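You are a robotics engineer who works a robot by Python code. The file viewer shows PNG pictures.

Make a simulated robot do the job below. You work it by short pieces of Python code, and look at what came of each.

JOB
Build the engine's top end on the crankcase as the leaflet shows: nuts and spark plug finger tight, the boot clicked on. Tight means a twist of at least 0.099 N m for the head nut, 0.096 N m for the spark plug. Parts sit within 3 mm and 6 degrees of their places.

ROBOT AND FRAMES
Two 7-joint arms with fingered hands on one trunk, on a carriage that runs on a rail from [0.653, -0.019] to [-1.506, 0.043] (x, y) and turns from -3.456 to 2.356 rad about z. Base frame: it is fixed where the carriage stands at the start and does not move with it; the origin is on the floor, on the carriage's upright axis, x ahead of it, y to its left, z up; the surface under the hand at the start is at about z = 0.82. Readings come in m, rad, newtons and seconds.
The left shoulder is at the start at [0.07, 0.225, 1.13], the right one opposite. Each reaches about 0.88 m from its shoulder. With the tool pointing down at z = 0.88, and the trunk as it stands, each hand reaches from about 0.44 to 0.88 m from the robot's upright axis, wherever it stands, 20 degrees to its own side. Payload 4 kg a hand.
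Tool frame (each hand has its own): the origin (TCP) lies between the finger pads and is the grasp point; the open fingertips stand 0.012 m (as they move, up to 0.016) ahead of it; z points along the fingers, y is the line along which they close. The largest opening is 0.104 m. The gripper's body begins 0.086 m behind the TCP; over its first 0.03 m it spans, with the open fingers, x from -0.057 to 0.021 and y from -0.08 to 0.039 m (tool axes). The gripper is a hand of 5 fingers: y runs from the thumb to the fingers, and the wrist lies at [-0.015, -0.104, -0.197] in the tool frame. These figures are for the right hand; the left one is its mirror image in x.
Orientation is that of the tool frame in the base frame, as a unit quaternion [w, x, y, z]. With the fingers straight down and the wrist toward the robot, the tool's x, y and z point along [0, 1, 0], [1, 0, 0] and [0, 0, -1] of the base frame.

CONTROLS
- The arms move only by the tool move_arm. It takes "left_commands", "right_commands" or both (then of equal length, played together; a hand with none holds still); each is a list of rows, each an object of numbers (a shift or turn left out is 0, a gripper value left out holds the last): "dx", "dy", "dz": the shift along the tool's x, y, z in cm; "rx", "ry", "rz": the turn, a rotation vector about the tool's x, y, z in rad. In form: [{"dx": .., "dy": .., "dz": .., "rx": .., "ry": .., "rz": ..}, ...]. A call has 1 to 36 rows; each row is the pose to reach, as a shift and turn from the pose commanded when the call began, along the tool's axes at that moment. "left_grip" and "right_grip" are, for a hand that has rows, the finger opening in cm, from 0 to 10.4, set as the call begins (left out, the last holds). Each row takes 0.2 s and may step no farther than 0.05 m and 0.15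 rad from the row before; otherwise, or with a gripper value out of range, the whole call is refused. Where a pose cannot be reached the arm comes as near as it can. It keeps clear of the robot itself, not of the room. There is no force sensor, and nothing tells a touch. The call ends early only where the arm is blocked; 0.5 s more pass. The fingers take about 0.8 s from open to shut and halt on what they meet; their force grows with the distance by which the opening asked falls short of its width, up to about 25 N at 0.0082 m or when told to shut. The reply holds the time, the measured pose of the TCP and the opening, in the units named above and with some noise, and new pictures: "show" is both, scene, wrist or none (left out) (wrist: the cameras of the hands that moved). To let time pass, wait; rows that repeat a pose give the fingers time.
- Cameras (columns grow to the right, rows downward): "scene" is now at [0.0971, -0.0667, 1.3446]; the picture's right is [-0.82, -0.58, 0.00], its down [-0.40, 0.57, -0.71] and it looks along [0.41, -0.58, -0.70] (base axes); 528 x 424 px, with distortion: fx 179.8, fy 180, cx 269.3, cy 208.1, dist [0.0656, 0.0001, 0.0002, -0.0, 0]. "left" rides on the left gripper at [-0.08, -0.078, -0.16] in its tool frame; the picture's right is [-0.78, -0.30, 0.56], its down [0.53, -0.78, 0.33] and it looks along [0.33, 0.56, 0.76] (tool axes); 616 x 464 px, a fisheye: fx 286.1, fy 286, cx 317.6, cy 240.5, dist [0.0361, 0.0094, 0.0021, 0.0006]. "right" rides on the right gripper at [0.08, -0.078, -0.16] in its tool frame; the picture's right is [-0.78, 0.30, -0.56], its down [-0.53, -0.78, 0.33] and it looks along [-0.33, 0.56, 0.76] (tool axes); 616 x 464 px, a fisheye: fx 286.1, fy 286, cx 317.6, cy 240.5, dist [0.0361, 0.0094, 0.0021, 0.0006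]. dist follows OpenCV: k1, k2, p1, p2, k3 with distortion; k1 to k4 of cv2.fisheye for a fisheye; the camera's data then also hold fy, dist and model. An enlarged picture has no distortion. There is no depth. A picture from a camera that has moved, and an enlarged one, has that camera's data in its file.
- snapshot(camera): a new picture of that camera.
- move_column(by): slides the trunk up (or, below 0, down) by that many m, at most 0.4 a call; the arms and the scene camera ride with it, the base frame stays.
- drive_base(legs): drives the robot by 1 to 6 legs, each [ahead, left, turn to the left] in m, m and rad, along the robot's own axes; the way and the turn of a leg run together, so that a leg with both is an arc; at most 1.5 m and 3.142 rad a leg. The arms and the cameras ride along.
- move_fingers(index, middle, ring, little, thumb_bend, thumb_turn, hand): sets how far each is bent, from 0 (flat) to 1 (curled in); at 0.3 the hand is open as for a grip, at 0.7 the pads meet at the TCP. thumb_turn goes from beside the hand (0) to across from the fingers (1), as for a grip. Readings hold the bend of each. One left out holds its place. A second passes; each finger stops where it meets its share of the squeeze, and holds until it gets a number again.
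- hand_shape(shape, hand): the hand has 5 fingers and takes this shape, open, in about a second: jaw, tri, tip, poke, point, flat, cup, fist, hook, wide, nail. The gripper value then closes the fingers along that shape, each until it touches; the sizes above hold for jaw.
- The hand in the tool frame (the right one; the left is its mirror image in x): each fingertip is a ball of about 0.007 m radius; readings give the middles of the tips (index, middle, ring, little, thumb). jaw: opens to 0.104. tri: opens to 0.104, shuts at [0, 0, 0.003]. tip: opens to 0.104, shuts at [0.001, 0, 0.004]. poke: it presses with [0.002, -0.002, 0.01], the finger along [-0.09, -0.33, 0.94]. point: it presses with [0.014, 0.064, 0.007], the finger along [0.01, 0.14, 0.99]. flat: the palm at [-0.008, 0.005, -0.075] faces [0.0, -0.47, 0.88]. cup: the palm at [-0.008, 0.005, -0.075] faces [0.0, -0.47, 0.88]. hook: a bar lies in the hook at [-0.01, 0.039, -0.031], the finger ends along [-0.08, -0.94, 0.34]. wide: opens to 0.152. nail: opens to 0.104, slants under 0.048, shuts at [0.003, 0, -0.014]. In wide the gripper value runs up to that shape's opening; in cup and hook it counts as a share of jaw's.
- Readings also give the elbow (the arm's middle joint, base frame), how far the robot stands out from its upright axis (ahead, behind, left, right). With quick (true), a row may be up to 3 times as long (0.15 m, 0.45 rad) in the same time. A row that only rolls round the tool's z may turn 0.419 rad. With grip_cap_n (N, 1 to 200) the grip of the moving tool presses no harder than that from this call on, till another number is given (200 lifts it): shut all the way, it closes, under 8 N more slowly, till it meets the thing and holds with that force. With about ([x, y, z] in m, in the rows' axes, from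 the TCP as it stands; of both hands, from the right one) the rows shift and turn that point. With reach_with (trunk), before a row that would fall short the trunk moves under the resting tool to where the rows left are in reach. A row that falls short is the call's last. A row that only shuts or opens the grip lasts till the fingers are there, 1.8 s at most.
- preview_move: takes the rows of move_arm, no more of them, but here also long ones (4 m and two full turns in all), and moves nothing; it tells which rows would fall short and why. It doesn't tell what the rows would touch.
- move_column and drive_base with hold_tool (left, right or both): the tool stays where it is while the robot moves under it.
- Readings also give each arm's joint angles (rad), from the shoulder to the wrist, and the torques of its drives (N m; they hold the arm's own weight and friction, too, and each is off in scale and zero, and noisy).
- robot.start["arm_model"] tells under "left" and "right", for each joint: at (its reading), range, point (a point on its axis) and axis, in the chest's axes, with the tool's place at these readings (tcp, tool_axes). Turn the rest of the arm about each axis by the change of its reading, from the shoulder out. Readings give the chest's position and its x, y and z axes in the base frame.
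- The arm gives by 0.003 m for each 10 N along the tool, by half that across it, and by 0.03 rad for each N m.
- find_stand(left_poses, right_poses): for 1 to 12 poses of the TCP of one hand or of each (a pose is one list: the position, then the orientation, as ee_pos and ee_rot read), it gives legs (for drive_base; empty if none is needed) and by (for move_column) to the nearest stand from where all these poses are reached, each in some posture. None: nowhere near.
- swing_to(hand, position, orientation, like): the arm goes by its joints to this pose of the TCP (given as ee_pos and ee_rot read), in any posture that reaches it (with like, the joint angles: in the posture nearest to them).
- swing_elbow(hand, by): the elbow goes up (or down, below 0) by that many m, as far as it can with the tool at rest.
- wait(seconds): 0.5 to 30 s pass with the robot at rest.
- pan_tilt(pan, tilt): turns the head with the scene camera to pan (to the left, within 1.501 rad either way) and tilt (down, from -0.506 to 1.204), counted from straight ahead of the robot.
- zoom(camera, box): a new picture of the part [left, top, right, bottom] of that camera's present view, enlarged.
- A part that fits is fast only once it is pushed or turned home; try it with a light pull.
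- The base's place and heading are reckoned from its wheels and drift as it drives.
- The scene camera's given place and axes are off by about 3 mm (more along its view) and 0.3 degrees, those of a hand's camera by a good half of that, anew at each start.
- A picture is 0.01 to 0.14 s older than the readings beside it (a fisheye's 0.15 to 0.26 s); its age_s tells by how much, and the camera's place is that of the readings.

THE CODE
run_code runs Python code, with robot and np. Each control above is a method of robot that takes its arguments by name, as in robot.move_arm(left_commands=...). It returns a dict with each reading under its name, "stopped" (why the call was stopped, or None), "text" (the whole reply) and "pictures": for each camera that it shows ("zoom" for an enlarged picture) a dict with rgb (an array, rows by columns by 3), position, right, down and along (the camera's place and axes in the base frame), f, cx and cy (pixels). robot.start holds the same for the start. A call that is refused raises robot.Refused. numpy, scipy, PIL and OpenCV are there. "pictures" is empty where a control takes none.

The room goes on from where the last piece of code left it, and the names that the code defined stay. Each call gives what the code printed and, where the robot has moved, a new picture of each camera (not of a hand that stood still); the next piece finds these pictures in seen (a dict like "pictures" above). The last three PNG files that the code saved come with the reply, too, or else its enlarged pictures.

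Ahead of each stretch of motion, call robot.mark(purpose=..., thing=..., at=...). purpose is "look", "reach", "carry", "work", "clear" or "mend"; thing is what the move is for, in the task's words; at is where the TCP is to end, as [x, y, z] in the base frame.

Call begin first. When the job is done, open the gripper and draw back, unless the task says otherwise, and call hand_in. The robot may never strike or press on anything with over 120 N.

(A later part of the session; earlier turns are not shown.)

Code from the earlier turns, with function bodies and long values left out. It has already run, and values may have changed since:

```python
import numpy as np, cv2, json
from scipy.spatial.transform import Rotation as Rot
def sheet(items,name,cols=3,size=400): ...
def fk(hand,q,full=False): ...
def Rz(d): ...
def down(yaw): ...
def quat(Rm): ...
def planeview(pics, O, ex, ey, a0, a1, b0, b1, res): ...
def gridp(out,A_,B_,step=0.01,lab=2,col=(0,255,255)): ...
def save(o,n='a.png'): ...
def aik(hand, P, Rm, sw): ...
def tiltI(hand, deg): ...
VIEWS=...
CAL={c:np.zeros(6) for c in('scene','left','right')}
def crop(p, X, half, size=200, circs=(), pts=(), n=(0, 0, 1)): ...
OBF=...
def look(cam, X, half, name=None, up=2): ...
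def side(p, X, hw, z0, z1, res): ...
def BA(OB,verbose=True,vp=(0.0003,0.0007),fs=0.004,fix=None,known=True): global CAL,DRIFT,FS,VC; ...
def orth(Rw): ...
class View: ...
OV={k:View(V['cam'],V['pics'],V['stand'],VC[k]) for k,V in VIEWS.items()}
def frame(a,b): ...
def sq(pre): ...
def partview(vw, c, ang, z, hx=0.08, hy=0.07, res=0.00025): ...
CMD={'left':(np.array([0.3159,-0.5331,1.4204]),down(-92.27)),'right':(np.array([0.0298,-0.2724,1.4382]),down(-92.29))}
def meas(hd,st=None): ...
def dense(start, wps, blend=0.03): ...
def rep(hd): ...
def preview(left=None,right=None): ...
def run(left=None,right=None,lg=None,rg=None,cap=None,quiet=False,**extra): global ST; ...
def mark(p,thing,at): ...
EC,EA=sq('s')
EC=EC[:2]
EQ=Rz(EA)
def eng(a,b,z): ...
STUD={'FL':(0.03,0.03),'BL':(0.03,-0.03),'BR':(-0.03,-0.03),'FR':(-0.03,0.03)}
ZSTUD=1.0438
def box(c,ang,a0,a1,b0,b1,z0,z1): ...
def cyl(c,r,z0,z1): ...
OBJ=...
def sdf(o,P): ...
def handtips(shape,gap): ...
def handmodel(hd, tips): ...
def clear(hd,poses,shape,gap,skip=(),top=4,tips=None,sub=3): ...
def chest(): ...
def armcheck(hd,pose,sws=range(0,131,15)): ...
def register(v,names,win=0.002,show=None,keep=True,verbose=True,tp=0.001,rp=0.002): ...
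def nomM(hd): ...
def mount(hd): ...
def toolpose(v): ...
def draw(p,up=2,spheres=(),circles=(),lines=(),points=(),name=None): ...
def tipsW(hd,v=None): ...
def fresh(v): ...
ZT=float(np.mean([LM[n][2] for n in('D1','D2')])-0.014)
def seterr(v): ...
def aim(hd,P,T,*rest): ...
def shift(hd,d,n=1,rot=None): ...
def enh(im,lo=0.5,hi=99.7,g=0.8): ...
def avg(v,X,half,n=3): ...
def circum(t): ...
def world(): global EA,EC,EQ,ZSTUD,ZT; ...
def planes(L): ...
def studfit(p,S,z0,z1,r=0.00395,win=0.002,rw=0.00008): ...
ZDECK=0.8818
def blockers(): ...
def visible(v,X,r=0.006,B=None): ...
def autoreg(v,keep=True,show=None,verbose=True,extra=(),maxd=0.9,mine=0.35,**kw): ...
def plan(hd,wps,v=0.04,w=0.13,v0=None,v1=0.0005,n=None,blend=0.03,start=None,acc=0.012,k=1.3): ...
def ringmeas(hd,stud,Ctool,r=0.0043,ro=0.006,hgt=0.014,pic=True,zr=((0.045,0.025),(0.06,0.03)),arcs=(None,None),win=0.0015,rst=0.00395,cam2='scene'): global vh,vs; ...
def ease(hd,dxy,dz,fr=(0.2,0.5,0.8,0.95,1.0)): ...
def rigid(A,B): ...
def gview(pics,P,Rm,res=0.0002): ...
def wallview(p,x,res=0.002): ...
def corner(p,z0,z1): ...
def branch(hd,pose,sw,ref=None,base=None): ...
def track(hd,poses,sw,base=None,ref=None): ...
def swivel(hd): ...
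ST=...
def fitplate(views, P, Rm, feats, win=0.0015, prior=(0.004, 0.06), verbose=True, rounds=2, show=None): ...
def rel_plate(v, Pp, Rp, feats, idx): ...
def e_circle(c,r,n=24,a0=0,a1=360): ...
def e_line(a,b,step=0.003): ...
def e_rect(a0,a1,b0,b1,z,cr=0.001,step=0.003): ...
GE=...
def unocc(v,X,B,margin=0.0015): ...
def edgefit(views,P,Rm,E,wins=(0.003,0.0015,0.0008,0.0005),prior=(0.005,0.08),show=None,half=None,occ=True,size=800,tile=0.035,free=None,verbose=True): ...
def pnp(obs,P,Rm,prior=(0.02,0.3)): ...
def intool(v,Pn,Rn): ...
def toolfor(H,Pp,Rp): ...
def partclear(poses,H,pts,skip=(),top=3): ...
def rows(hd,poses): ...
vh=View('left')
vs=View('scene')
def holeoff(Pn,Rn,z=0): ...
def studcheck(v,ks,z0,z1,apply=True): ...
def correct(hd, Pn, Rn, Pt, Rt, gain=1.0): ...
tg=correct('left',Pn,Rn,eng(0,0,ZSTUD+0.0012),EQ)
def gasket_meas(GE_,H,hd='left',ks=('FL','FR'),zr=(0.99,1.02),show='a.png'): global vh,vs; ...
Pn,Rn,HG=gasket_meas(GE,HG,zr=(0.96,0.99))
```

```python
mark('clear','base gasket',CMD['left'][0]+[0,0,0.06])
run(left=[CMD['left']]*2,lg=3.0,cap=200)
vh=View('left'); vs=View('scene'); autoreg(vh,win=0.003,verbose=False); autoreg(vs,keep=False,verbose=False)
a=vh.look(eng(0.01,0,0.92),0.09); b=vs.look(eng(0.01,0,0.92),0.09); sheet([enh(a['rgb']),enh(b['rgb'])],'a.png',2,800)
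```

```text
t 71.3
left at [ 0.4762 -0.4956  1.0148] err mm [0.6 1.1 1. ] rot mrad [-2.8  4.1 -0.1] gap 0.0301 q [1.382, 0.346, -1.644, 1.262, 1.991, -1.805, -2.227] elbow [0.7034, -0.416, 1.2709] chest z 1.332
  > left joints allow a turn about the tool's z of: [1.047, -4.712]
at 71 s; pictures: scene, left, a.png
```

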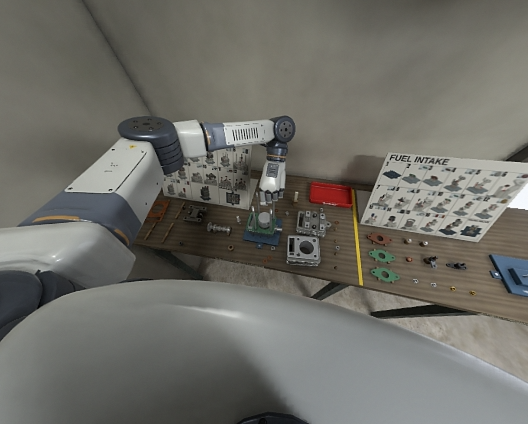

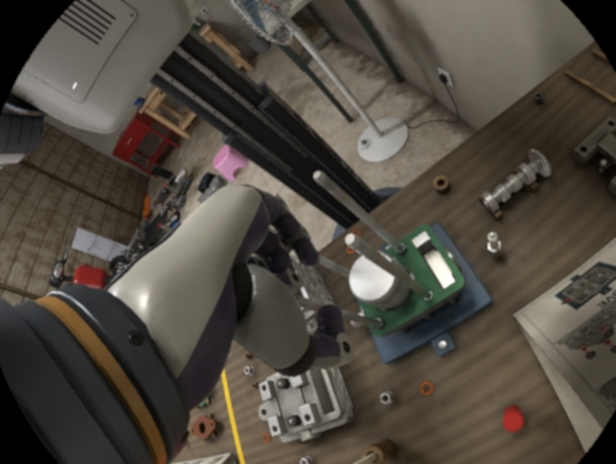

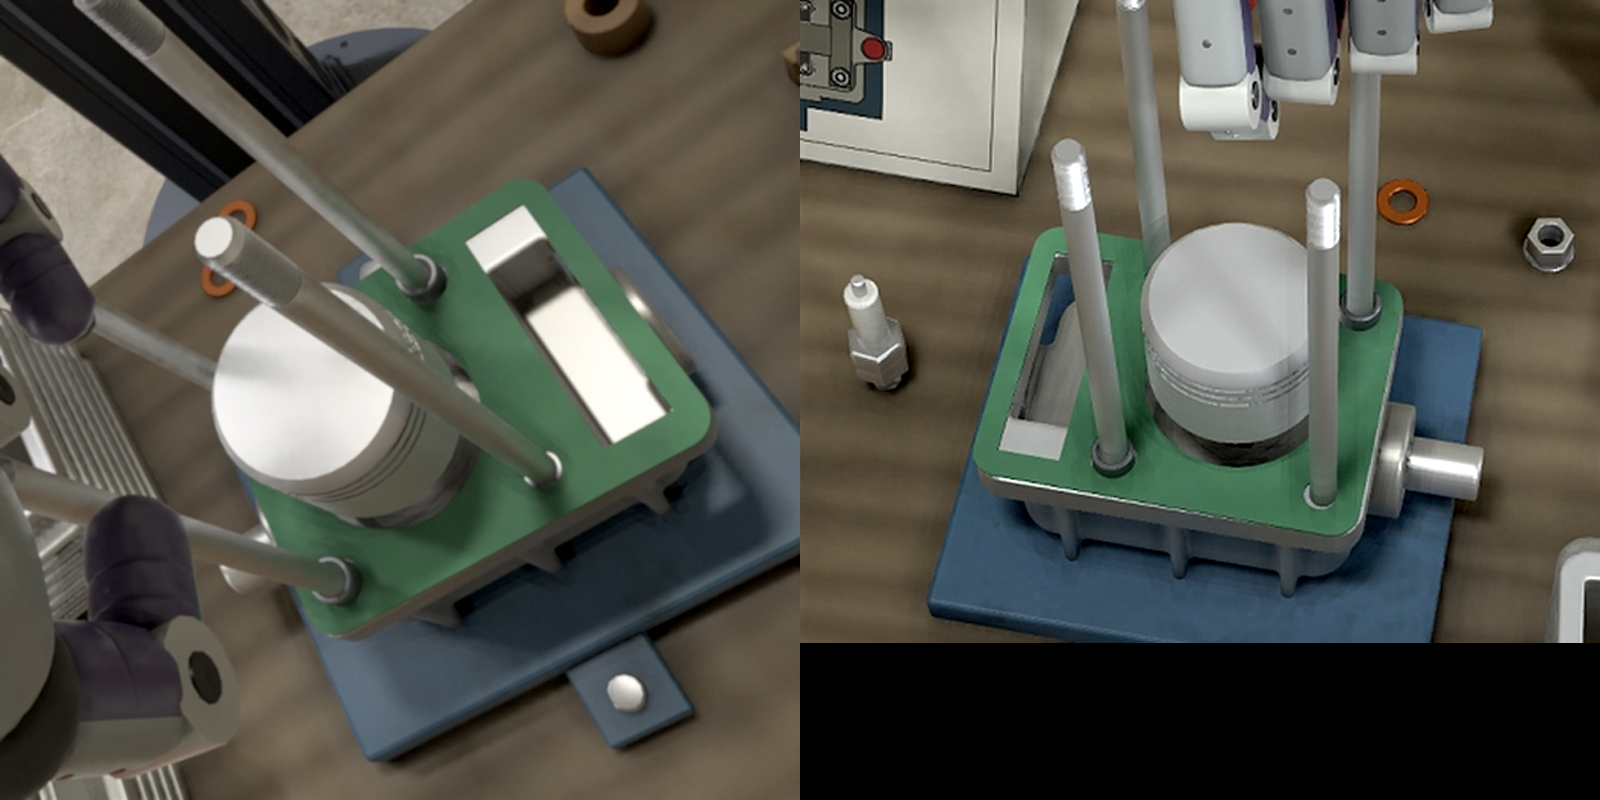

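```python
Pn,Rn=edgefit([vh,vs],eng(0,0,ZDECK+0.001),EQ,GE,wins=(0.0015,0.0008,0.0005)); print(Pn,np.degrees(Rn[:2,2])); holeoff(Pn,Rn); ZG1=Pn[2]
e=BA(OBF,vp=(0.001,0.001),fs=1e-6,verbose=False); world(); print(EC,EA,ZSTUD,ZT,CAL)
for k in('s0','s1','l0','l1','r0','r1'): OV[k]=View(VIEWS[k]['cam'],VIEWS[k]['pics'],VIEWS[k]['stand'],VC[k])
CP,ca=sq('cy'); CQ=Rz(ca); HP,ha=sq('hd'); HQ=Rz(ha); print(CP,ca,HP,ha)
def faceview(pics,O,ex,a0,a1,z0,z1,res=0.00016):
    o,A_,B_=planeview(pics,O,ex,[0,0,-1],a0,a1,-z1,-z0,res); return gridp(enh(o),A_,B_,0.005,2)
t=[faceview(OV['s0'].pics(),np.r_[CP[:2],ZT]+CQ@[0,0.0505,0],-CQ[:,0],-0.08,0.06,-0.005,0.085),
   faceview(OV['s0'].pics(),np.r_[CP[:2],ZT]+CQ@[-0.0505,0,0],-CQ[:,1],-0.07,0.07,-0.005,0.085)]
lv=[k for k,V in VIEWS.items() if V['cam']=='left' and V['stand']==1]; print(lv)
t+=[faceview(OV['s0'].pics(),np.r_[HP[:2],ZT]+HQ@[0,0.0505,0],-HQ[:,0],-0.08,0.06,-0.005,0.085),faceview(OV['s0'].pics(),np.r_[HP[:2],ZT]+HQ@[-0.0505,0,0],-HQ[:,1],-0.07,0.07,-0.005,0.085)]
sheet(t,'a.png',2,875)
vh.look(HP-[0,0,0.02],0.08,'b.png');
```

```text
edges [('left', 222, 0.1), ('scene', 228, 0.119)]
[ 0.4859 -0.4634  0.8837] [0.1327 0.2369]
FL [   0.78   -0.41 -160.06]  BL [   0.12   -0.39 -159.81]  BR [   0.14    0.27 -159.68]  FR [   0.8     0.25 -159.93]  
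[ 0.4851 -0.4633] -1.4321488757785832 1.0442222765912155 0.8190729157710206 {'scene': array([-0.0006,  0.0013, -0.0032,  0.0043, -0.0026,  0.0071]), 'left': array([-0.0027,  0.0017,  0.0005,  0.0001, -0.003 ,  0.0028]), 'right': array([-0.0006,  0.0019, -0.0005,  0.0002,  0.0001, -0.0056])}
[ 0.3152 -0.387   0.8892] 4.138027650077283 [ 0.2833 -0.5177  0.8713] -1.6331392680608423
['l1', 'l2', 'l5', 'l7', 'l8', 'l9', 'l11', 'l12', 'l13', 'l14', 'l15', 'l16', 'l17', 'l18', 'l19', 'l20', 'l21', 'l22', 'l23', 'l24', 'l25', 'l26', 'l27', 'l28', 'l29']
at 71 s; pictures: a.png, b.png
```

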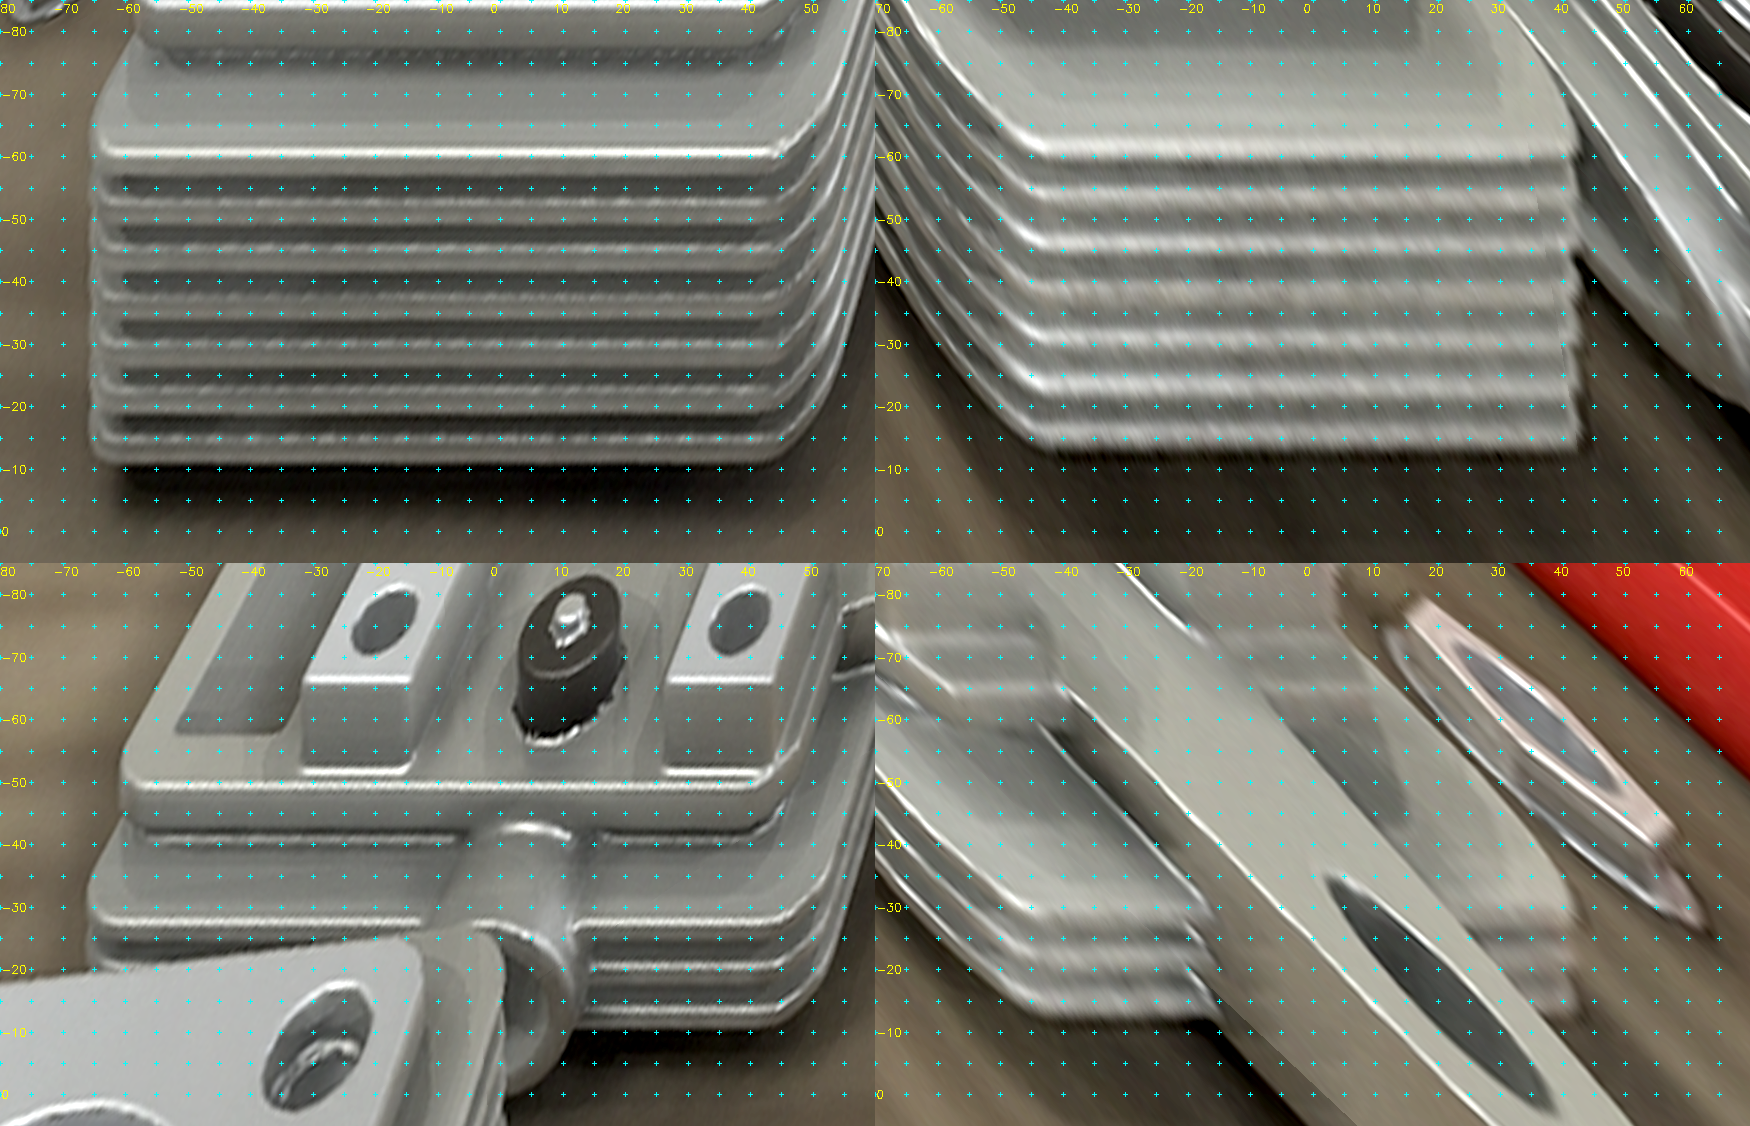

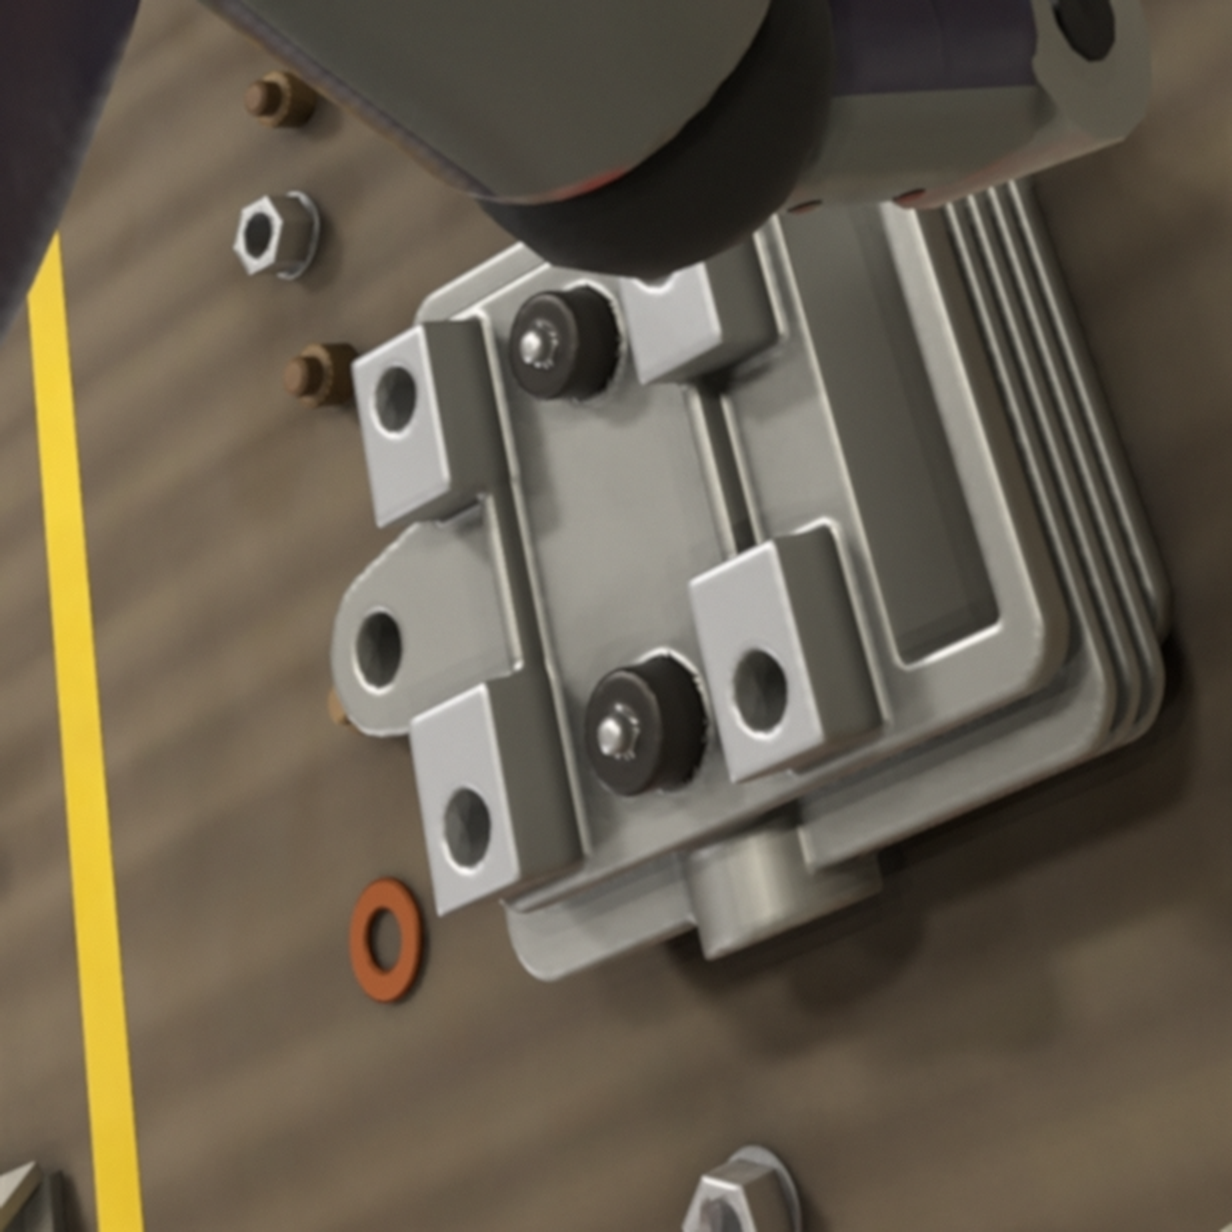

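```python
def refresh():
    global CP,CQ,HP,HQ
    OBJ['table']=box([0.5,-0.55],-1.6,-2,0.54,-0.3,0.24,0.7,ZT)
    for k,(a,b) in STUD.items(): OBJ['stud'+k]=cyl(eng(a,b,0),0.004,ZDECK,ZSTUD)
refresh()
TL=down(EA-90)@tiltI('left',78); print(TL)
LW=eng(0.115,0,ZSTUD-0.04)
P0,T0=CMD['left']
pl=plan('left',[(P0+[0,0,0.06],T0,0.02),([0.58,-0.48,1.10],down(-215),0.06),([0.66,-0.46,1.07],down(-140)@tiltI('left',45),0.06),(LW,TL)],v=0.04,w=0.145)
print(len(pl),clear('left',pl,'nail',0.03),[track('left',pl,sw)[1] for sw in(50,70,90)],track('left',pl,70)); print(clear('left',[(LW,TL)],'wide',0.152),clear('left',[(eng(0.06,0,0.935),TL)],'wide',0.1))
TR=down(ca-90); GC=np.r_[CP[:2],ZT+0.056]+CQ@[0.008,0,0]
pr=plan('right',[([0.10,-0.47,1.28],down(-85),0.1),([0.27,-0.46,1.06],down(-85),0.08),(GC+[0,0,0.055],TR)],v=0.045,n=len(pl))
print(len(pr),clear('right',pr,'wide',0.125),[track('right',pr,sw)[1] for sw in(50,70,90)],track('right',pr,70)); print(clear('right',[(GC,TR)],'wide',0.118))
print(preview(left=pl,right=pr))
```

```text
[[ 0.2078 -0.025  -0.9778]
 [-0.0052 -0.9997  0.0244]
 [-0.9781  0.     -0.2079]]
30 [(18.7, 'studBR', 'f0'), (28.3, 'studFR', 'f1'), (29.8, 'studBL', 'f0'), (34.7, 'studFL', 'f0')] [-0.26, -0.05, -0.11] (array([-0.238 ,  0.8612, -0.1554,  1.7851,  2.3563, -0.6209, -0.2485]), -0.05, array([ 0.8792, -0.0671,  1.1098]))
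[(89.5, 'leaflet', 'f3'), (99.8, 'studBL', 'f0'), (101.7, 'studFL', 'thumb'), (106.4, 'cam', 'palm')] [(18.7, 'case', 'f3'), (21.8, 'plug', 'f3'), (26.4, 'studBL', 'f0'), (27.9, 'studFL', 'thumb')]
30 [(40.7, 'cylinder', 'f1'), (59.0, 'headtop', 'f1'), (78.7, 'headport', 'f1'), (80.3, 'head', 'f1')] [-1.52, -1.15, -0.79] (array([-2.298 ,  2.5133,  1.5132,  2.2506,  0.1633, -1.5458,  1.5353]), -1.15, array([-0.0196, -0.2786,  1.1405]))
[(1.8, 'cylinder', 'f0'), (17.7, 'headtop', 'f2'), (24.1, 'headport', 'f2'), (26.0, 'head', 'f1')]
right hand would fall short: row 21, 22, 23, 24, 25, 26, 27, 28, 29, 30 (row 21: joint 1, 2 at its end (1 is at the shoulder); short by 0.019 m and 0.0 rad; another posture of the arm reaches the last pose; with reach_with the robot looks for a place from which the rows are in reach)
left fingertips at the last pose, as now bent (base frame): [[0.612, -0.488, 1.009], [0.647, -0.463, 1.007], [0.66, -0.461, 0.992], [0.668, -0.459, 0.982], [0.614, -0.443, 1.01]]
right fingertips at the last pose, as now bent (base frame): [[0.334, -0.444, 0.928], [0.317, -0.446, 0.927], [0.3, -0.447, 0.931], [0.285, -0.446, 0.95], [0.32, -0.327, 0.929]]
at 71 s; pictures: scene
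```

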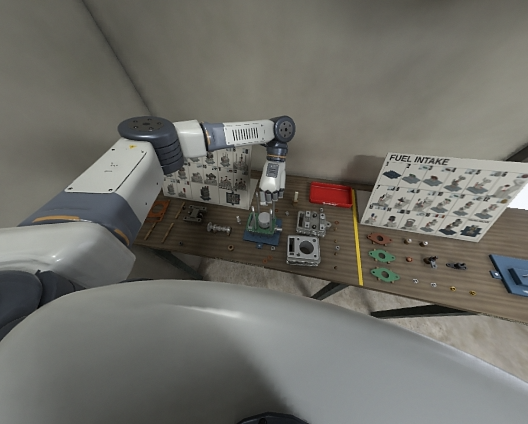

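```python
HOV=GC+[0,0,0.075]
for nm,wps in {'a':[([0.03,-0.42,1.36],down(-92),0.08),([0.2,-0.52,1.22],down(-86),0.1),([0.31,-0.42,1.04],down(-86),0.06),(HOV,TR)],
               'b':[([0.05,-0.38,1.15],down(-92),0.08),([0.25,-0.42,1.04],down(-86),0.06),(HOV,TR)],
               'c':[([0.2,-0.50,1.40],down(-92),0.1),([0.31,-0.46,1.12],down(-86),0.08),(HOV,TR)],
               'd':[([0.12,-0.45,1.33],down(-50),0.1),([0.28,-0.44,1.12],down(-50),0.08),(HOV,TR)]}.items():
    pr=plan('right',wps,v=0.045); print(nm,len(pr),preview(right=pr).split('\n')[0])
C,Rc=chest(); q0=np.array(ST['right_joint angles'])
for sw in(40,60,80):
    sol=max(aik('right',Rc.T@(HOV-C),Rc.T@TR,sw),key=lambda a:a[1]-(1 if a[0][5]>0 else 0)); q1=sol[0]
    ps=[(C+Rc@p,Rc@t) for p,t in (fk('right',q0+(q1-q0)*s) for s in np.linspace(0,1,11))]
    print(sw,np.round(q1,2),round(sol[1],2),clear('right',ps,'wide',0.152,top=2),np.round([p[0] for p in ps[1:-1:2]],2).tolist())
```

```text
a 21 right hand would fall short: row 15, 16, 17, 18, 19, 20, 21 (row 15: joint 1, 2 at its end (1 is at the shoulder); short by 0.023 m and 0.0 rad; another posture of the arm reaches the last pose; with reach_with the robot looks for a place from which the rows are in reach)
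b 19 right hand would fall short: row 7, 8, 9, 10, 11, 12, 13, 14, 15, 16, 17, 18, 19 (row 7: joint 4 at its end (1 is at the shoulder); short by 0.022 m and 0.0 rad; another posture of the arm reaches the last pose; with reach_with the robot looks for a place from which the rows are in reach)
c 21 right hand would fall short: row 14, 15, 16, 17, 18, 19, 20, 21 (row 14: joint 1, 2 at its end (1 is at the shoulder); short by 0.005 m and 0.0 rad; another posture of the arm reaches the last pose; with reach_with the robot looks for a place from which the rows are in reach)
d 20 right hand would fall short: row 15, 16, 17, 18, 19, 20 (row 15: joint 1, 2 at its end (1 is at the shoulder); short by 0.031 m and 0.105 rad; another posture of the arm reaches the last pose; with reach_with the robot looks for a place from which the rows are in reach)
40 [ 0.33  0.52 -1.06  2.29 -0.01 -1.64  1.04] 0.22 [(73.1, 'cylinder', 'f1'), (79.4, 'headtop', 'f0')] [[-0.0, -0.32, 1.39], [-0.02, -0.39, 1.26], [0.02, -0.43, 1.12], [0.11, -0.44, 1.01], [0.25, -0.41, 0.95]]
60 [ 0.68  0.62 -1.41  2.29  0.14 -1.62  1.37] 0.22 [(73.1, 'cylinder', 'f1'), (85.0, 'headtop', 'f1')] [[-0.0, -0.31, 1.39], [-0.02, -0.38, 1.26], [0.02, -0.43, 1.13], [0.12, -0.44, 1.02], [0.25, -0.41, 0.96]]
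80 [ 1.06  0.61 -1.79  2.29  0.27 -1.55  1.68] 0.22 [(73.1, 'cylinder', 'f1'), (85.0, 'headtop', 'f1')] [[0.0, -0.31, 1.39], [-0.01, -0.38, 1.26], [0.05, -0.43, 1.13], [0.15, -0.44, 1.03], [0.26, -0.41, 0.97]]
at 71 s; pictures: scene
```

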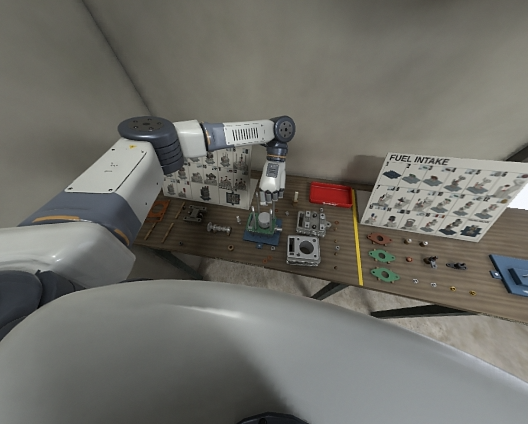

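```python
mark('clear','base gasket',LW)
run(left=pl)
ST=robot.hand_shape(shape='wide',hand='left'); print(ST['left_fingertips'],ST['left_finger_gap'])
mark('reach','cylinder',GC)
ST=robot.hand_shape(shape='wide',hand='right')
HOV=GC+[0,0,0.09]
ST=robot.swing_to(hand='right',position=[float(a) for a in HOV],orientation=quat(TR),like=[0.68,0.62,-1.41,2.29,0.14,-1.62,1.37]); print(ST['stopped'])
CMD['right']=(HOV,TR); rep('right'); rep('left'); print(ST['right_fingertips'],ST['t'])
```

```text
t 77.8
left at [ 0.5997 -0.4653  1.0057] err mm [-0.4  0.9  1.5] rot mrad [1.1 1.2 0.9] gap 0.03 q [-0.15, 1.063, -0.401, 1.799, 2.808, -0.501, -0.585] elbow [0.9143, -0.0943, 1.156] chest z 1.3279
  > left joints allow a turn about the tool's z of: [2.618, -0.524]
[[-0.0057, 0.0791, -0.013], [0.011, 0.0794, -0.0108], [0.0284, 0.0766, -0.0134], [0.0474, 0.0709, -0.0301], [0.0024, -0.082, -0.013]] 0.1488
Traceback (most recent call last):
  File "code72", line 7, in <module>
    ST=robot.swing_to(hand='right',position=[float(a) for a in HOV],orientation=quat(TR),like=[0.68,0.62,-1.41,2.29,0.14,-1.62,1.37]); print(ST['stopped'])
Refused: it found no way there; nothing moved
at 80 s; pictures: scene, right, left
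```

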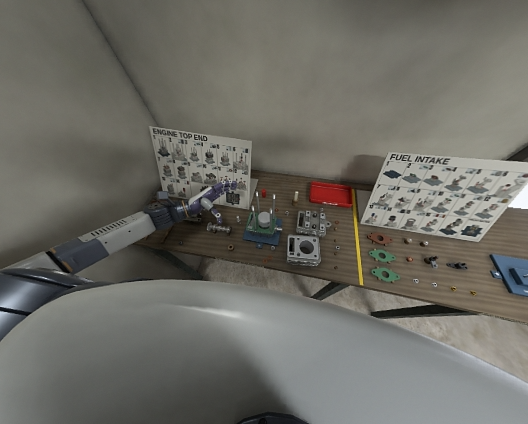

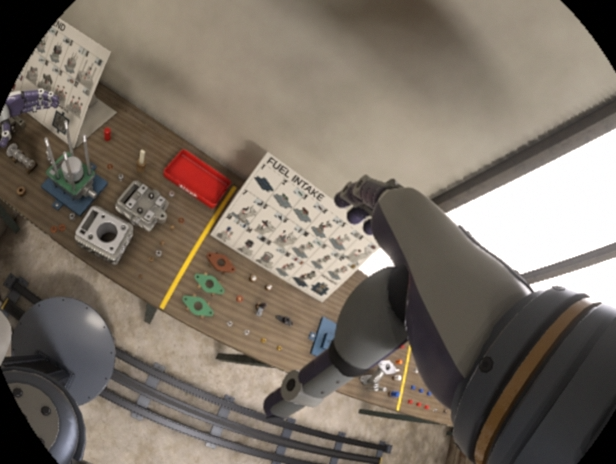

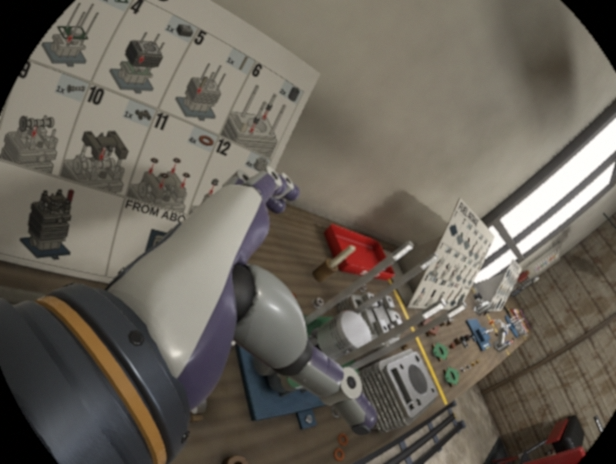

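```python
C,Rc=chest(); q0=np.array(ST['right_joint angles'])
cands={}
for sw in(40,60,80):
    q1=max(aik('right',Rc.T@(HOV-C),Rc.T@TR,sw),key=lambda a:a[1]-(1 if a[0][5]>0 else 0))[0]
    ps=[(C+Rc@p,Rc@t,0.05) for p,t in (fk('right',q0+(q1-q0)*s) for s in np.linspace(0,1,7)[1:-1])]+[(HOV,TR)]
    cands[sw]=plan('right',ps,v=0.045); print(sw,len(cands[sw]),preview(right=cands[sw]).split('\n')[0],clear('right',cands[sw],'wide',0.152,top=2))
pl=plan('left',[(eng(0.06,0,ZSTUD-0.04),TL,0.002),(eng(0.06,0,0.934),TL)],v=0.012); print(preview(left=pl).split('\n')[0],swivel('left'))
for sw in(40,60,80): print(sw,branch('left',pl[0],sw)[0],branch('left',pl[-1],sw)[0])
```

```text
40 21 every row is in reach [(87.1, 'cylinder', 'f1'), (98.9, 'headtop', 'f0')]
60 21 every row is in reach [(87.1, 'cylinder', 'f1'), (100.2, 'headtop', 'f1')]
80 20 every row is in reach [(87.1, 'cylinder', 'f1'), (100.2, 'headtop', 'f1')]
every row is in reach 86
40 [-0.2346  0.4693  0.1656  1.8141  1.8174 -0.9565  0.0632] [-0.21    0.4341 -0.0216  1.6613  1.8924 -0.8318 -0.1608]
60 [-0.2533  0.7353 -0.0499  1.8141  2.1259 -0.6963 -0.0861] [-0.1644  0.6808 -0.2905  1.6613  2.2706 -0.6002 -0.3574]
80 [-0.1745  0.997  -0.3365  1.8141  2.6355 -0.4989 -0.4499] [-0.0035  0.9039 -0.6506  1.6613  2.8872 -0.4559 -0.8035]
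at 80 s; pictures: scene
```

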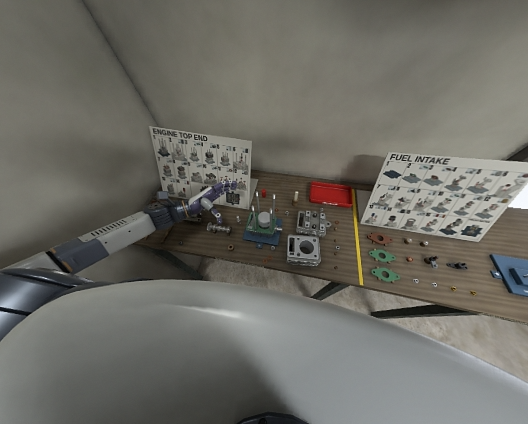

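```python
HOV=GC+[0,0,0.045]
q1=max(aik('right',Rc.T@(GC+[0,0,0.1]-C),Rc.T@TR,60),key=lambda a:a[1]-(1 if a[0][5]>0 else 0))[0]
ps=[(C+Rc@p,Rc@t,0.05) for p,t in (fk('right',q0+(q1-q0)*s) for s in np.linspace(0,1,7)[1:-1])]+[(GC+[-0.005,0,0.1],TR,0.04),(HOV,TR)]
pr=plan('right',ps,v=0.045); t=preview(right=pr); print(len(pr),t.split('\n')[0],clear('right',pr,'wide',0.125,top=2))
if t.startswith('every'):
    run(right=pr,rg=12.2); print(ST['right_fingertips'])
    vr=View('right'); autoreg(vr,win=0.004,show='c.png'); P,T=seterr(vr)
    vl=View('left'); vs=View('scene')
    tp=tipsW('right',vr); draw(vr.look(P+[0,0,-0.03],0.1),2,[(t,0.007) for t in tp],name='a.png'); vl.look(P,0.1,'b.png')
```

```text
21 every row is in reach [(31.6, 'cylinder', 'f1'), (49.6, 'headtop', 'f1')]
t 84.5
right at [ 0.3243 -0.3876  0.9208] err mm [ 1.1 -1.2  0.7] rot mrad [-4.  -0.1 -0.2] gap 0.1221 q [0.38, 0.553, -1.162, 2.236, -0.014, -1.566, 1.136] elbow [0.0045, -0.1858, 1.0536] chest z 1.3283
  > right joints allow a turn about the tool's z of: [1.047, -4.712]
[[0.0055, 0.0663, -0.0018], [-0.0113, 0.0685, -0.0018], [-0.0283, 0.0677, -0.0051], [-0.0431, 0.0635, -0.0236], [0.0005, -0.0677, -0.0029]]
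right reg [-0.68 -0.13  2.15 -1.75 -1.15 -0.55] {'W1': 0.04, 'W2': 0.06, 'W3': 0.03, 'scF': 0.3, 'cyFL': 0.03, 'cyBL': 0.08, 'cyBR': 0.07, 'hdBL': 0.04, 'hdFR': 0.11, 'N1': 0.06, 'N2': 0.16}
right true [ 0.3248 -0.3873  0.925 ] err mm [ 1.61 -0.86  4.93] rot [-0.4  0.1 -1.3]
at 84 s; pictures: scene, right, c.png, a.png, b.png
```

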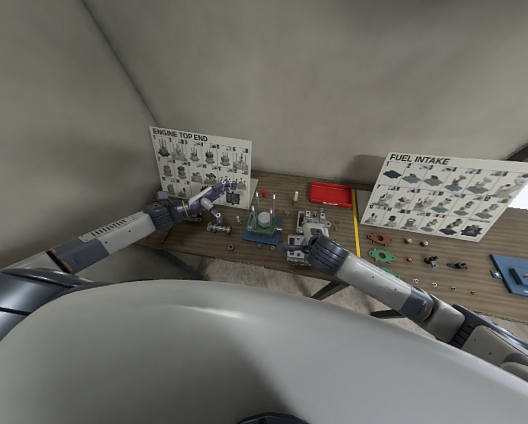

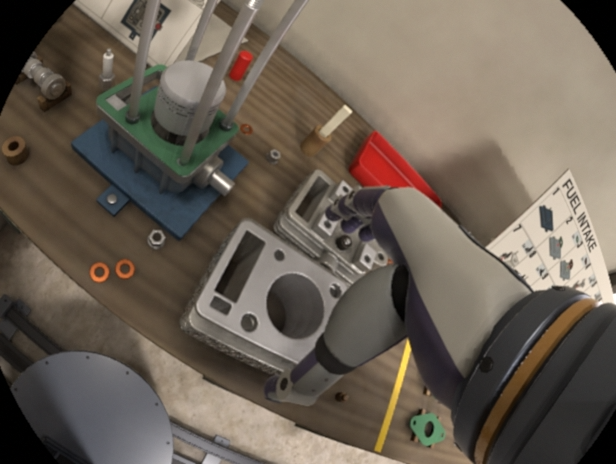

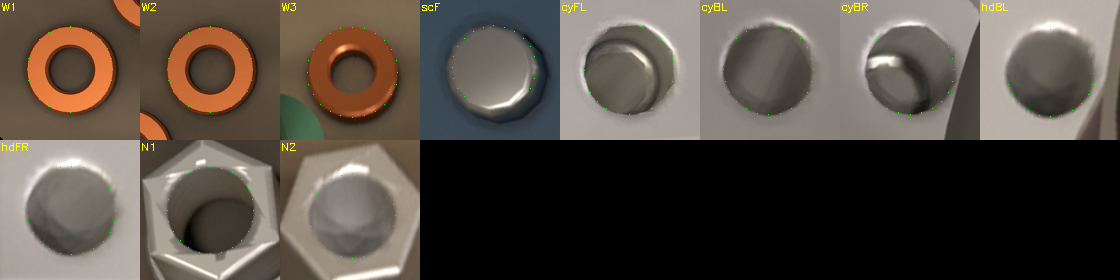

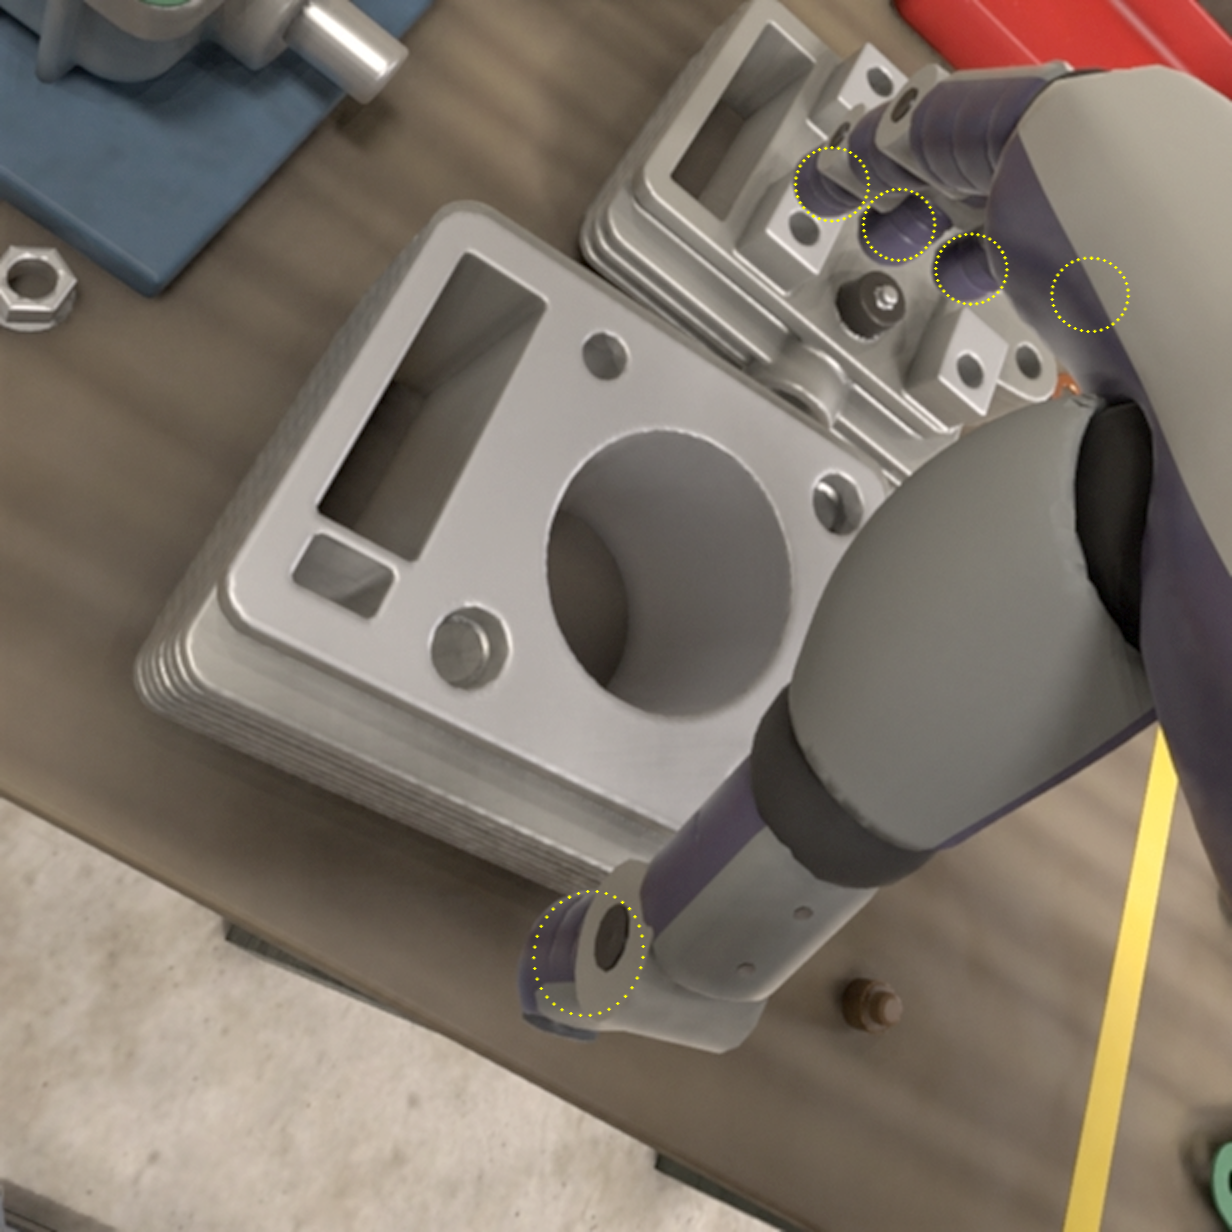

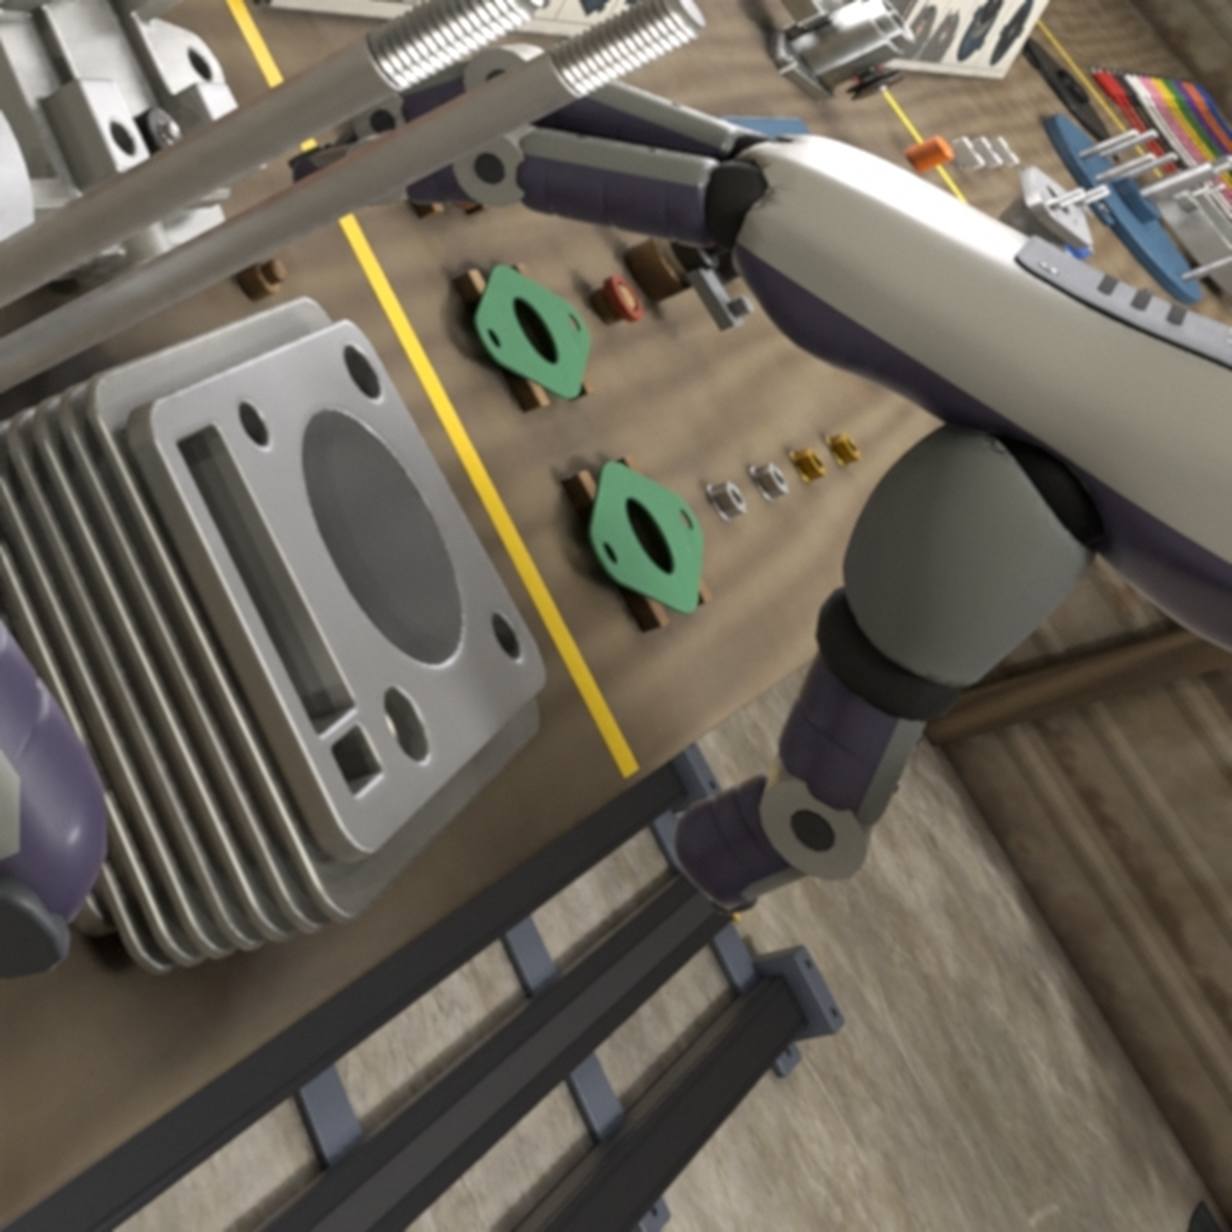

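```python
GC=np.r_[CP[:2],ZT+0.052]+CQ@[0.008,0,0]
run(right=plan('right',[(GC-[0.001,-0.001,0.0007],TR)],v=0.015)); print(ST['right_fingertips'],ST['right_joint torques']); TQ0=np.array(ST['right_joint torques'])
vr=View('right'); autoreg(vr,win=0.004); P,T=seterr(vr); print('tips in cyl',(tipsW('right',vr)-np.r_[CP[:2],ZT])@CQ*1000)
vl=View('left'); o,A_,B_=planeview([vl.look(P+[0,0,0.02],0.1)],P,T[:,1],T[:,2],-0.1,0.1,-0.1,0.06,0.00018); save(gridp(enh(o),A_,B_),'a.png')
```

```text
t 85.8
right at [ 0.3233 -0.386   0.8719] err mm [ 1.1 -0.6  1.5] rot mrad [-4.  -0.1 -0.2] gap 0.1221 q [0.316, 0.564, -1.19, 2.119, -0.091, -1.419, 1.168] elbow [0.0008, -0.1664, 1.048] chest z 1.3283
  > right joints allow a turn about the tool's z of: [1.222, -4.712]
[[0.0055, 0.0663, -0.0018], [-0.0113, 0.0685, -0.0018], [-0.0283, 0.0677, -0.0051], [-0.0428, 0.063, -0.0242], [0.0005, -0.0677, -0.0029]] [8.63, 1.16, 2.47, 5.22, -0.46, 0.34, 0.08]
right reg [ 0.5  -0.24  0.78 -1.61 -0.15  0.62] {'W1': 0.06, 'W2': 0.1, 'scF': 0.09, 'cyFL': 0.06, 'cyBL': 0.09, 'hdBL': 0.02, 'N1': 0.03, 'N2': 0.15}
right true [ 0.3231 -0.3857  0.8733] err mm [ 0.92 -0.31  2.91] rot [-0.6 -0.6 -1.1]
tips in cyl [[ 13.3977 -65.6112  56.0505]
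 [ -3.4048 -67.7924  56.0422]
 [-20.4057 -66.9713  59.332 ]
 [-34.9114 -62.2434  78.4208]
 [  8.5476  68.3949  57.0662]]
at 86 s; pictures: scene, right, a.png
```

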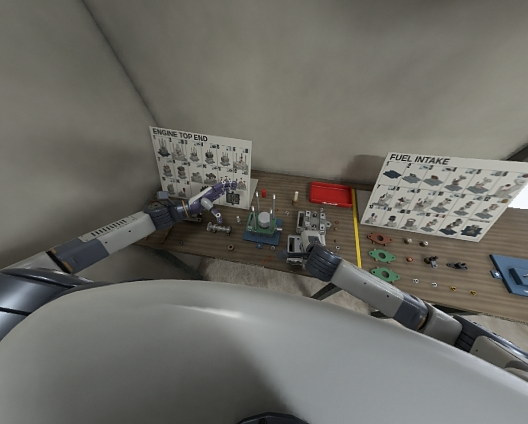

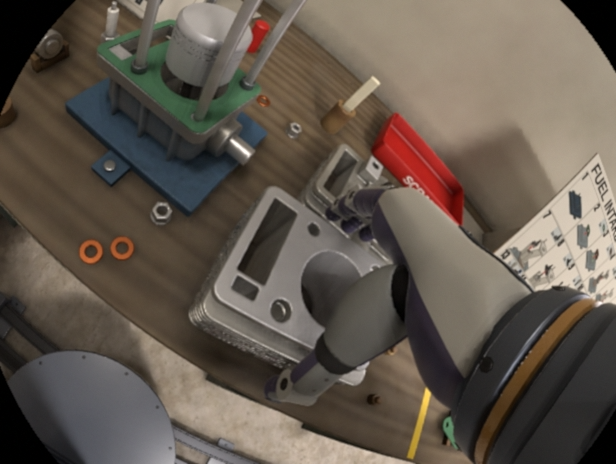

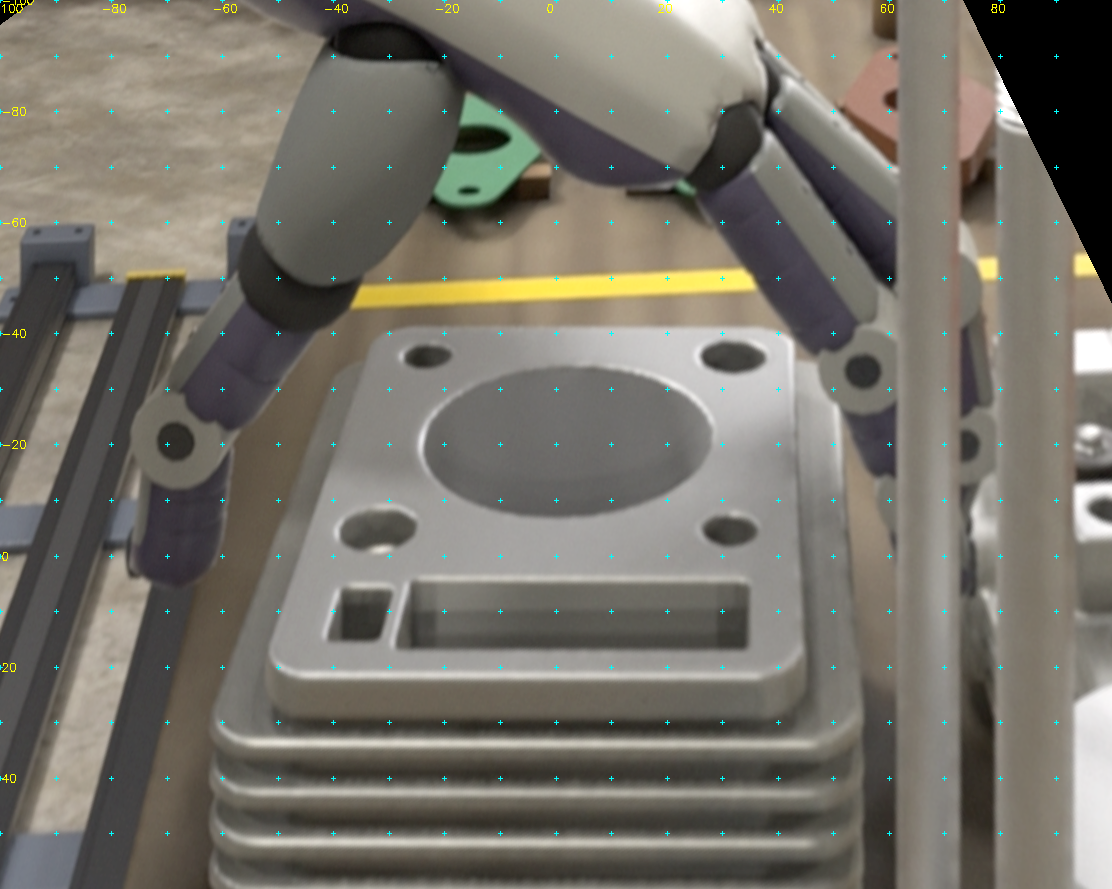

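```python
run(right=shift('right',[0,0,-0.0035],1),quiet=True)
run(right=[CMD['right']],rg=0,cap=200); print(ST['right_fingertips'],ST['right_joint torques'])
vr=View('right'); P,T=toolpose(vr); print('tips in cyl',(tipsW('right',vr)-np.r_[CP[:2],ZT])@CQ*1000)
vl=View('left'); o,A_,B_=planeview([vl.look(P+[0,0,0.02],0.1)],P,T[:,1],T[:,2],-0.1,0.1,-0.1,0.06,0.00018); save(gridp(enh(o),A_,B_),'a.png')
```

```text
t 87.8
right at [ 0.323  -0.3852  0.8685] err mm [0.8 0.2 1.6] rot mrad [-1.9 -4.1 -2.2] gap 0.1051 q [0.314, 0.564, -1.19, 2.112, -0.093, -1.41, 1.169] elbow [0.0027, -0.1636, 1.0496] chest z 1.3292
  > right joints allow a turn about the tool's z of: [1.222, -4.712]
[[0.0061, 0.0603, 0.0019], [-0.0107, 0.0564, 0.0039], [-0.0277, 0.0577, 0.0006], [-0.0435, 0.0528, -0.0168], [0.0008, -0.0577, 0.0022]] [7.38, 2.85, 1.62, 4.71, -0.27, 0.11, 0.13]
tips in cyl [[ 14.4595 -58.8764  49.5156]
 [ -2.3338 -54.9759  47.4603]
 [-19.3433 -56.2641  50.7155]
 [-35.1905 -51.3226  68.0608]
 [  9.1943  59.1242  48.9498]]
at 88 s; pictures: scene, right, a.png
```

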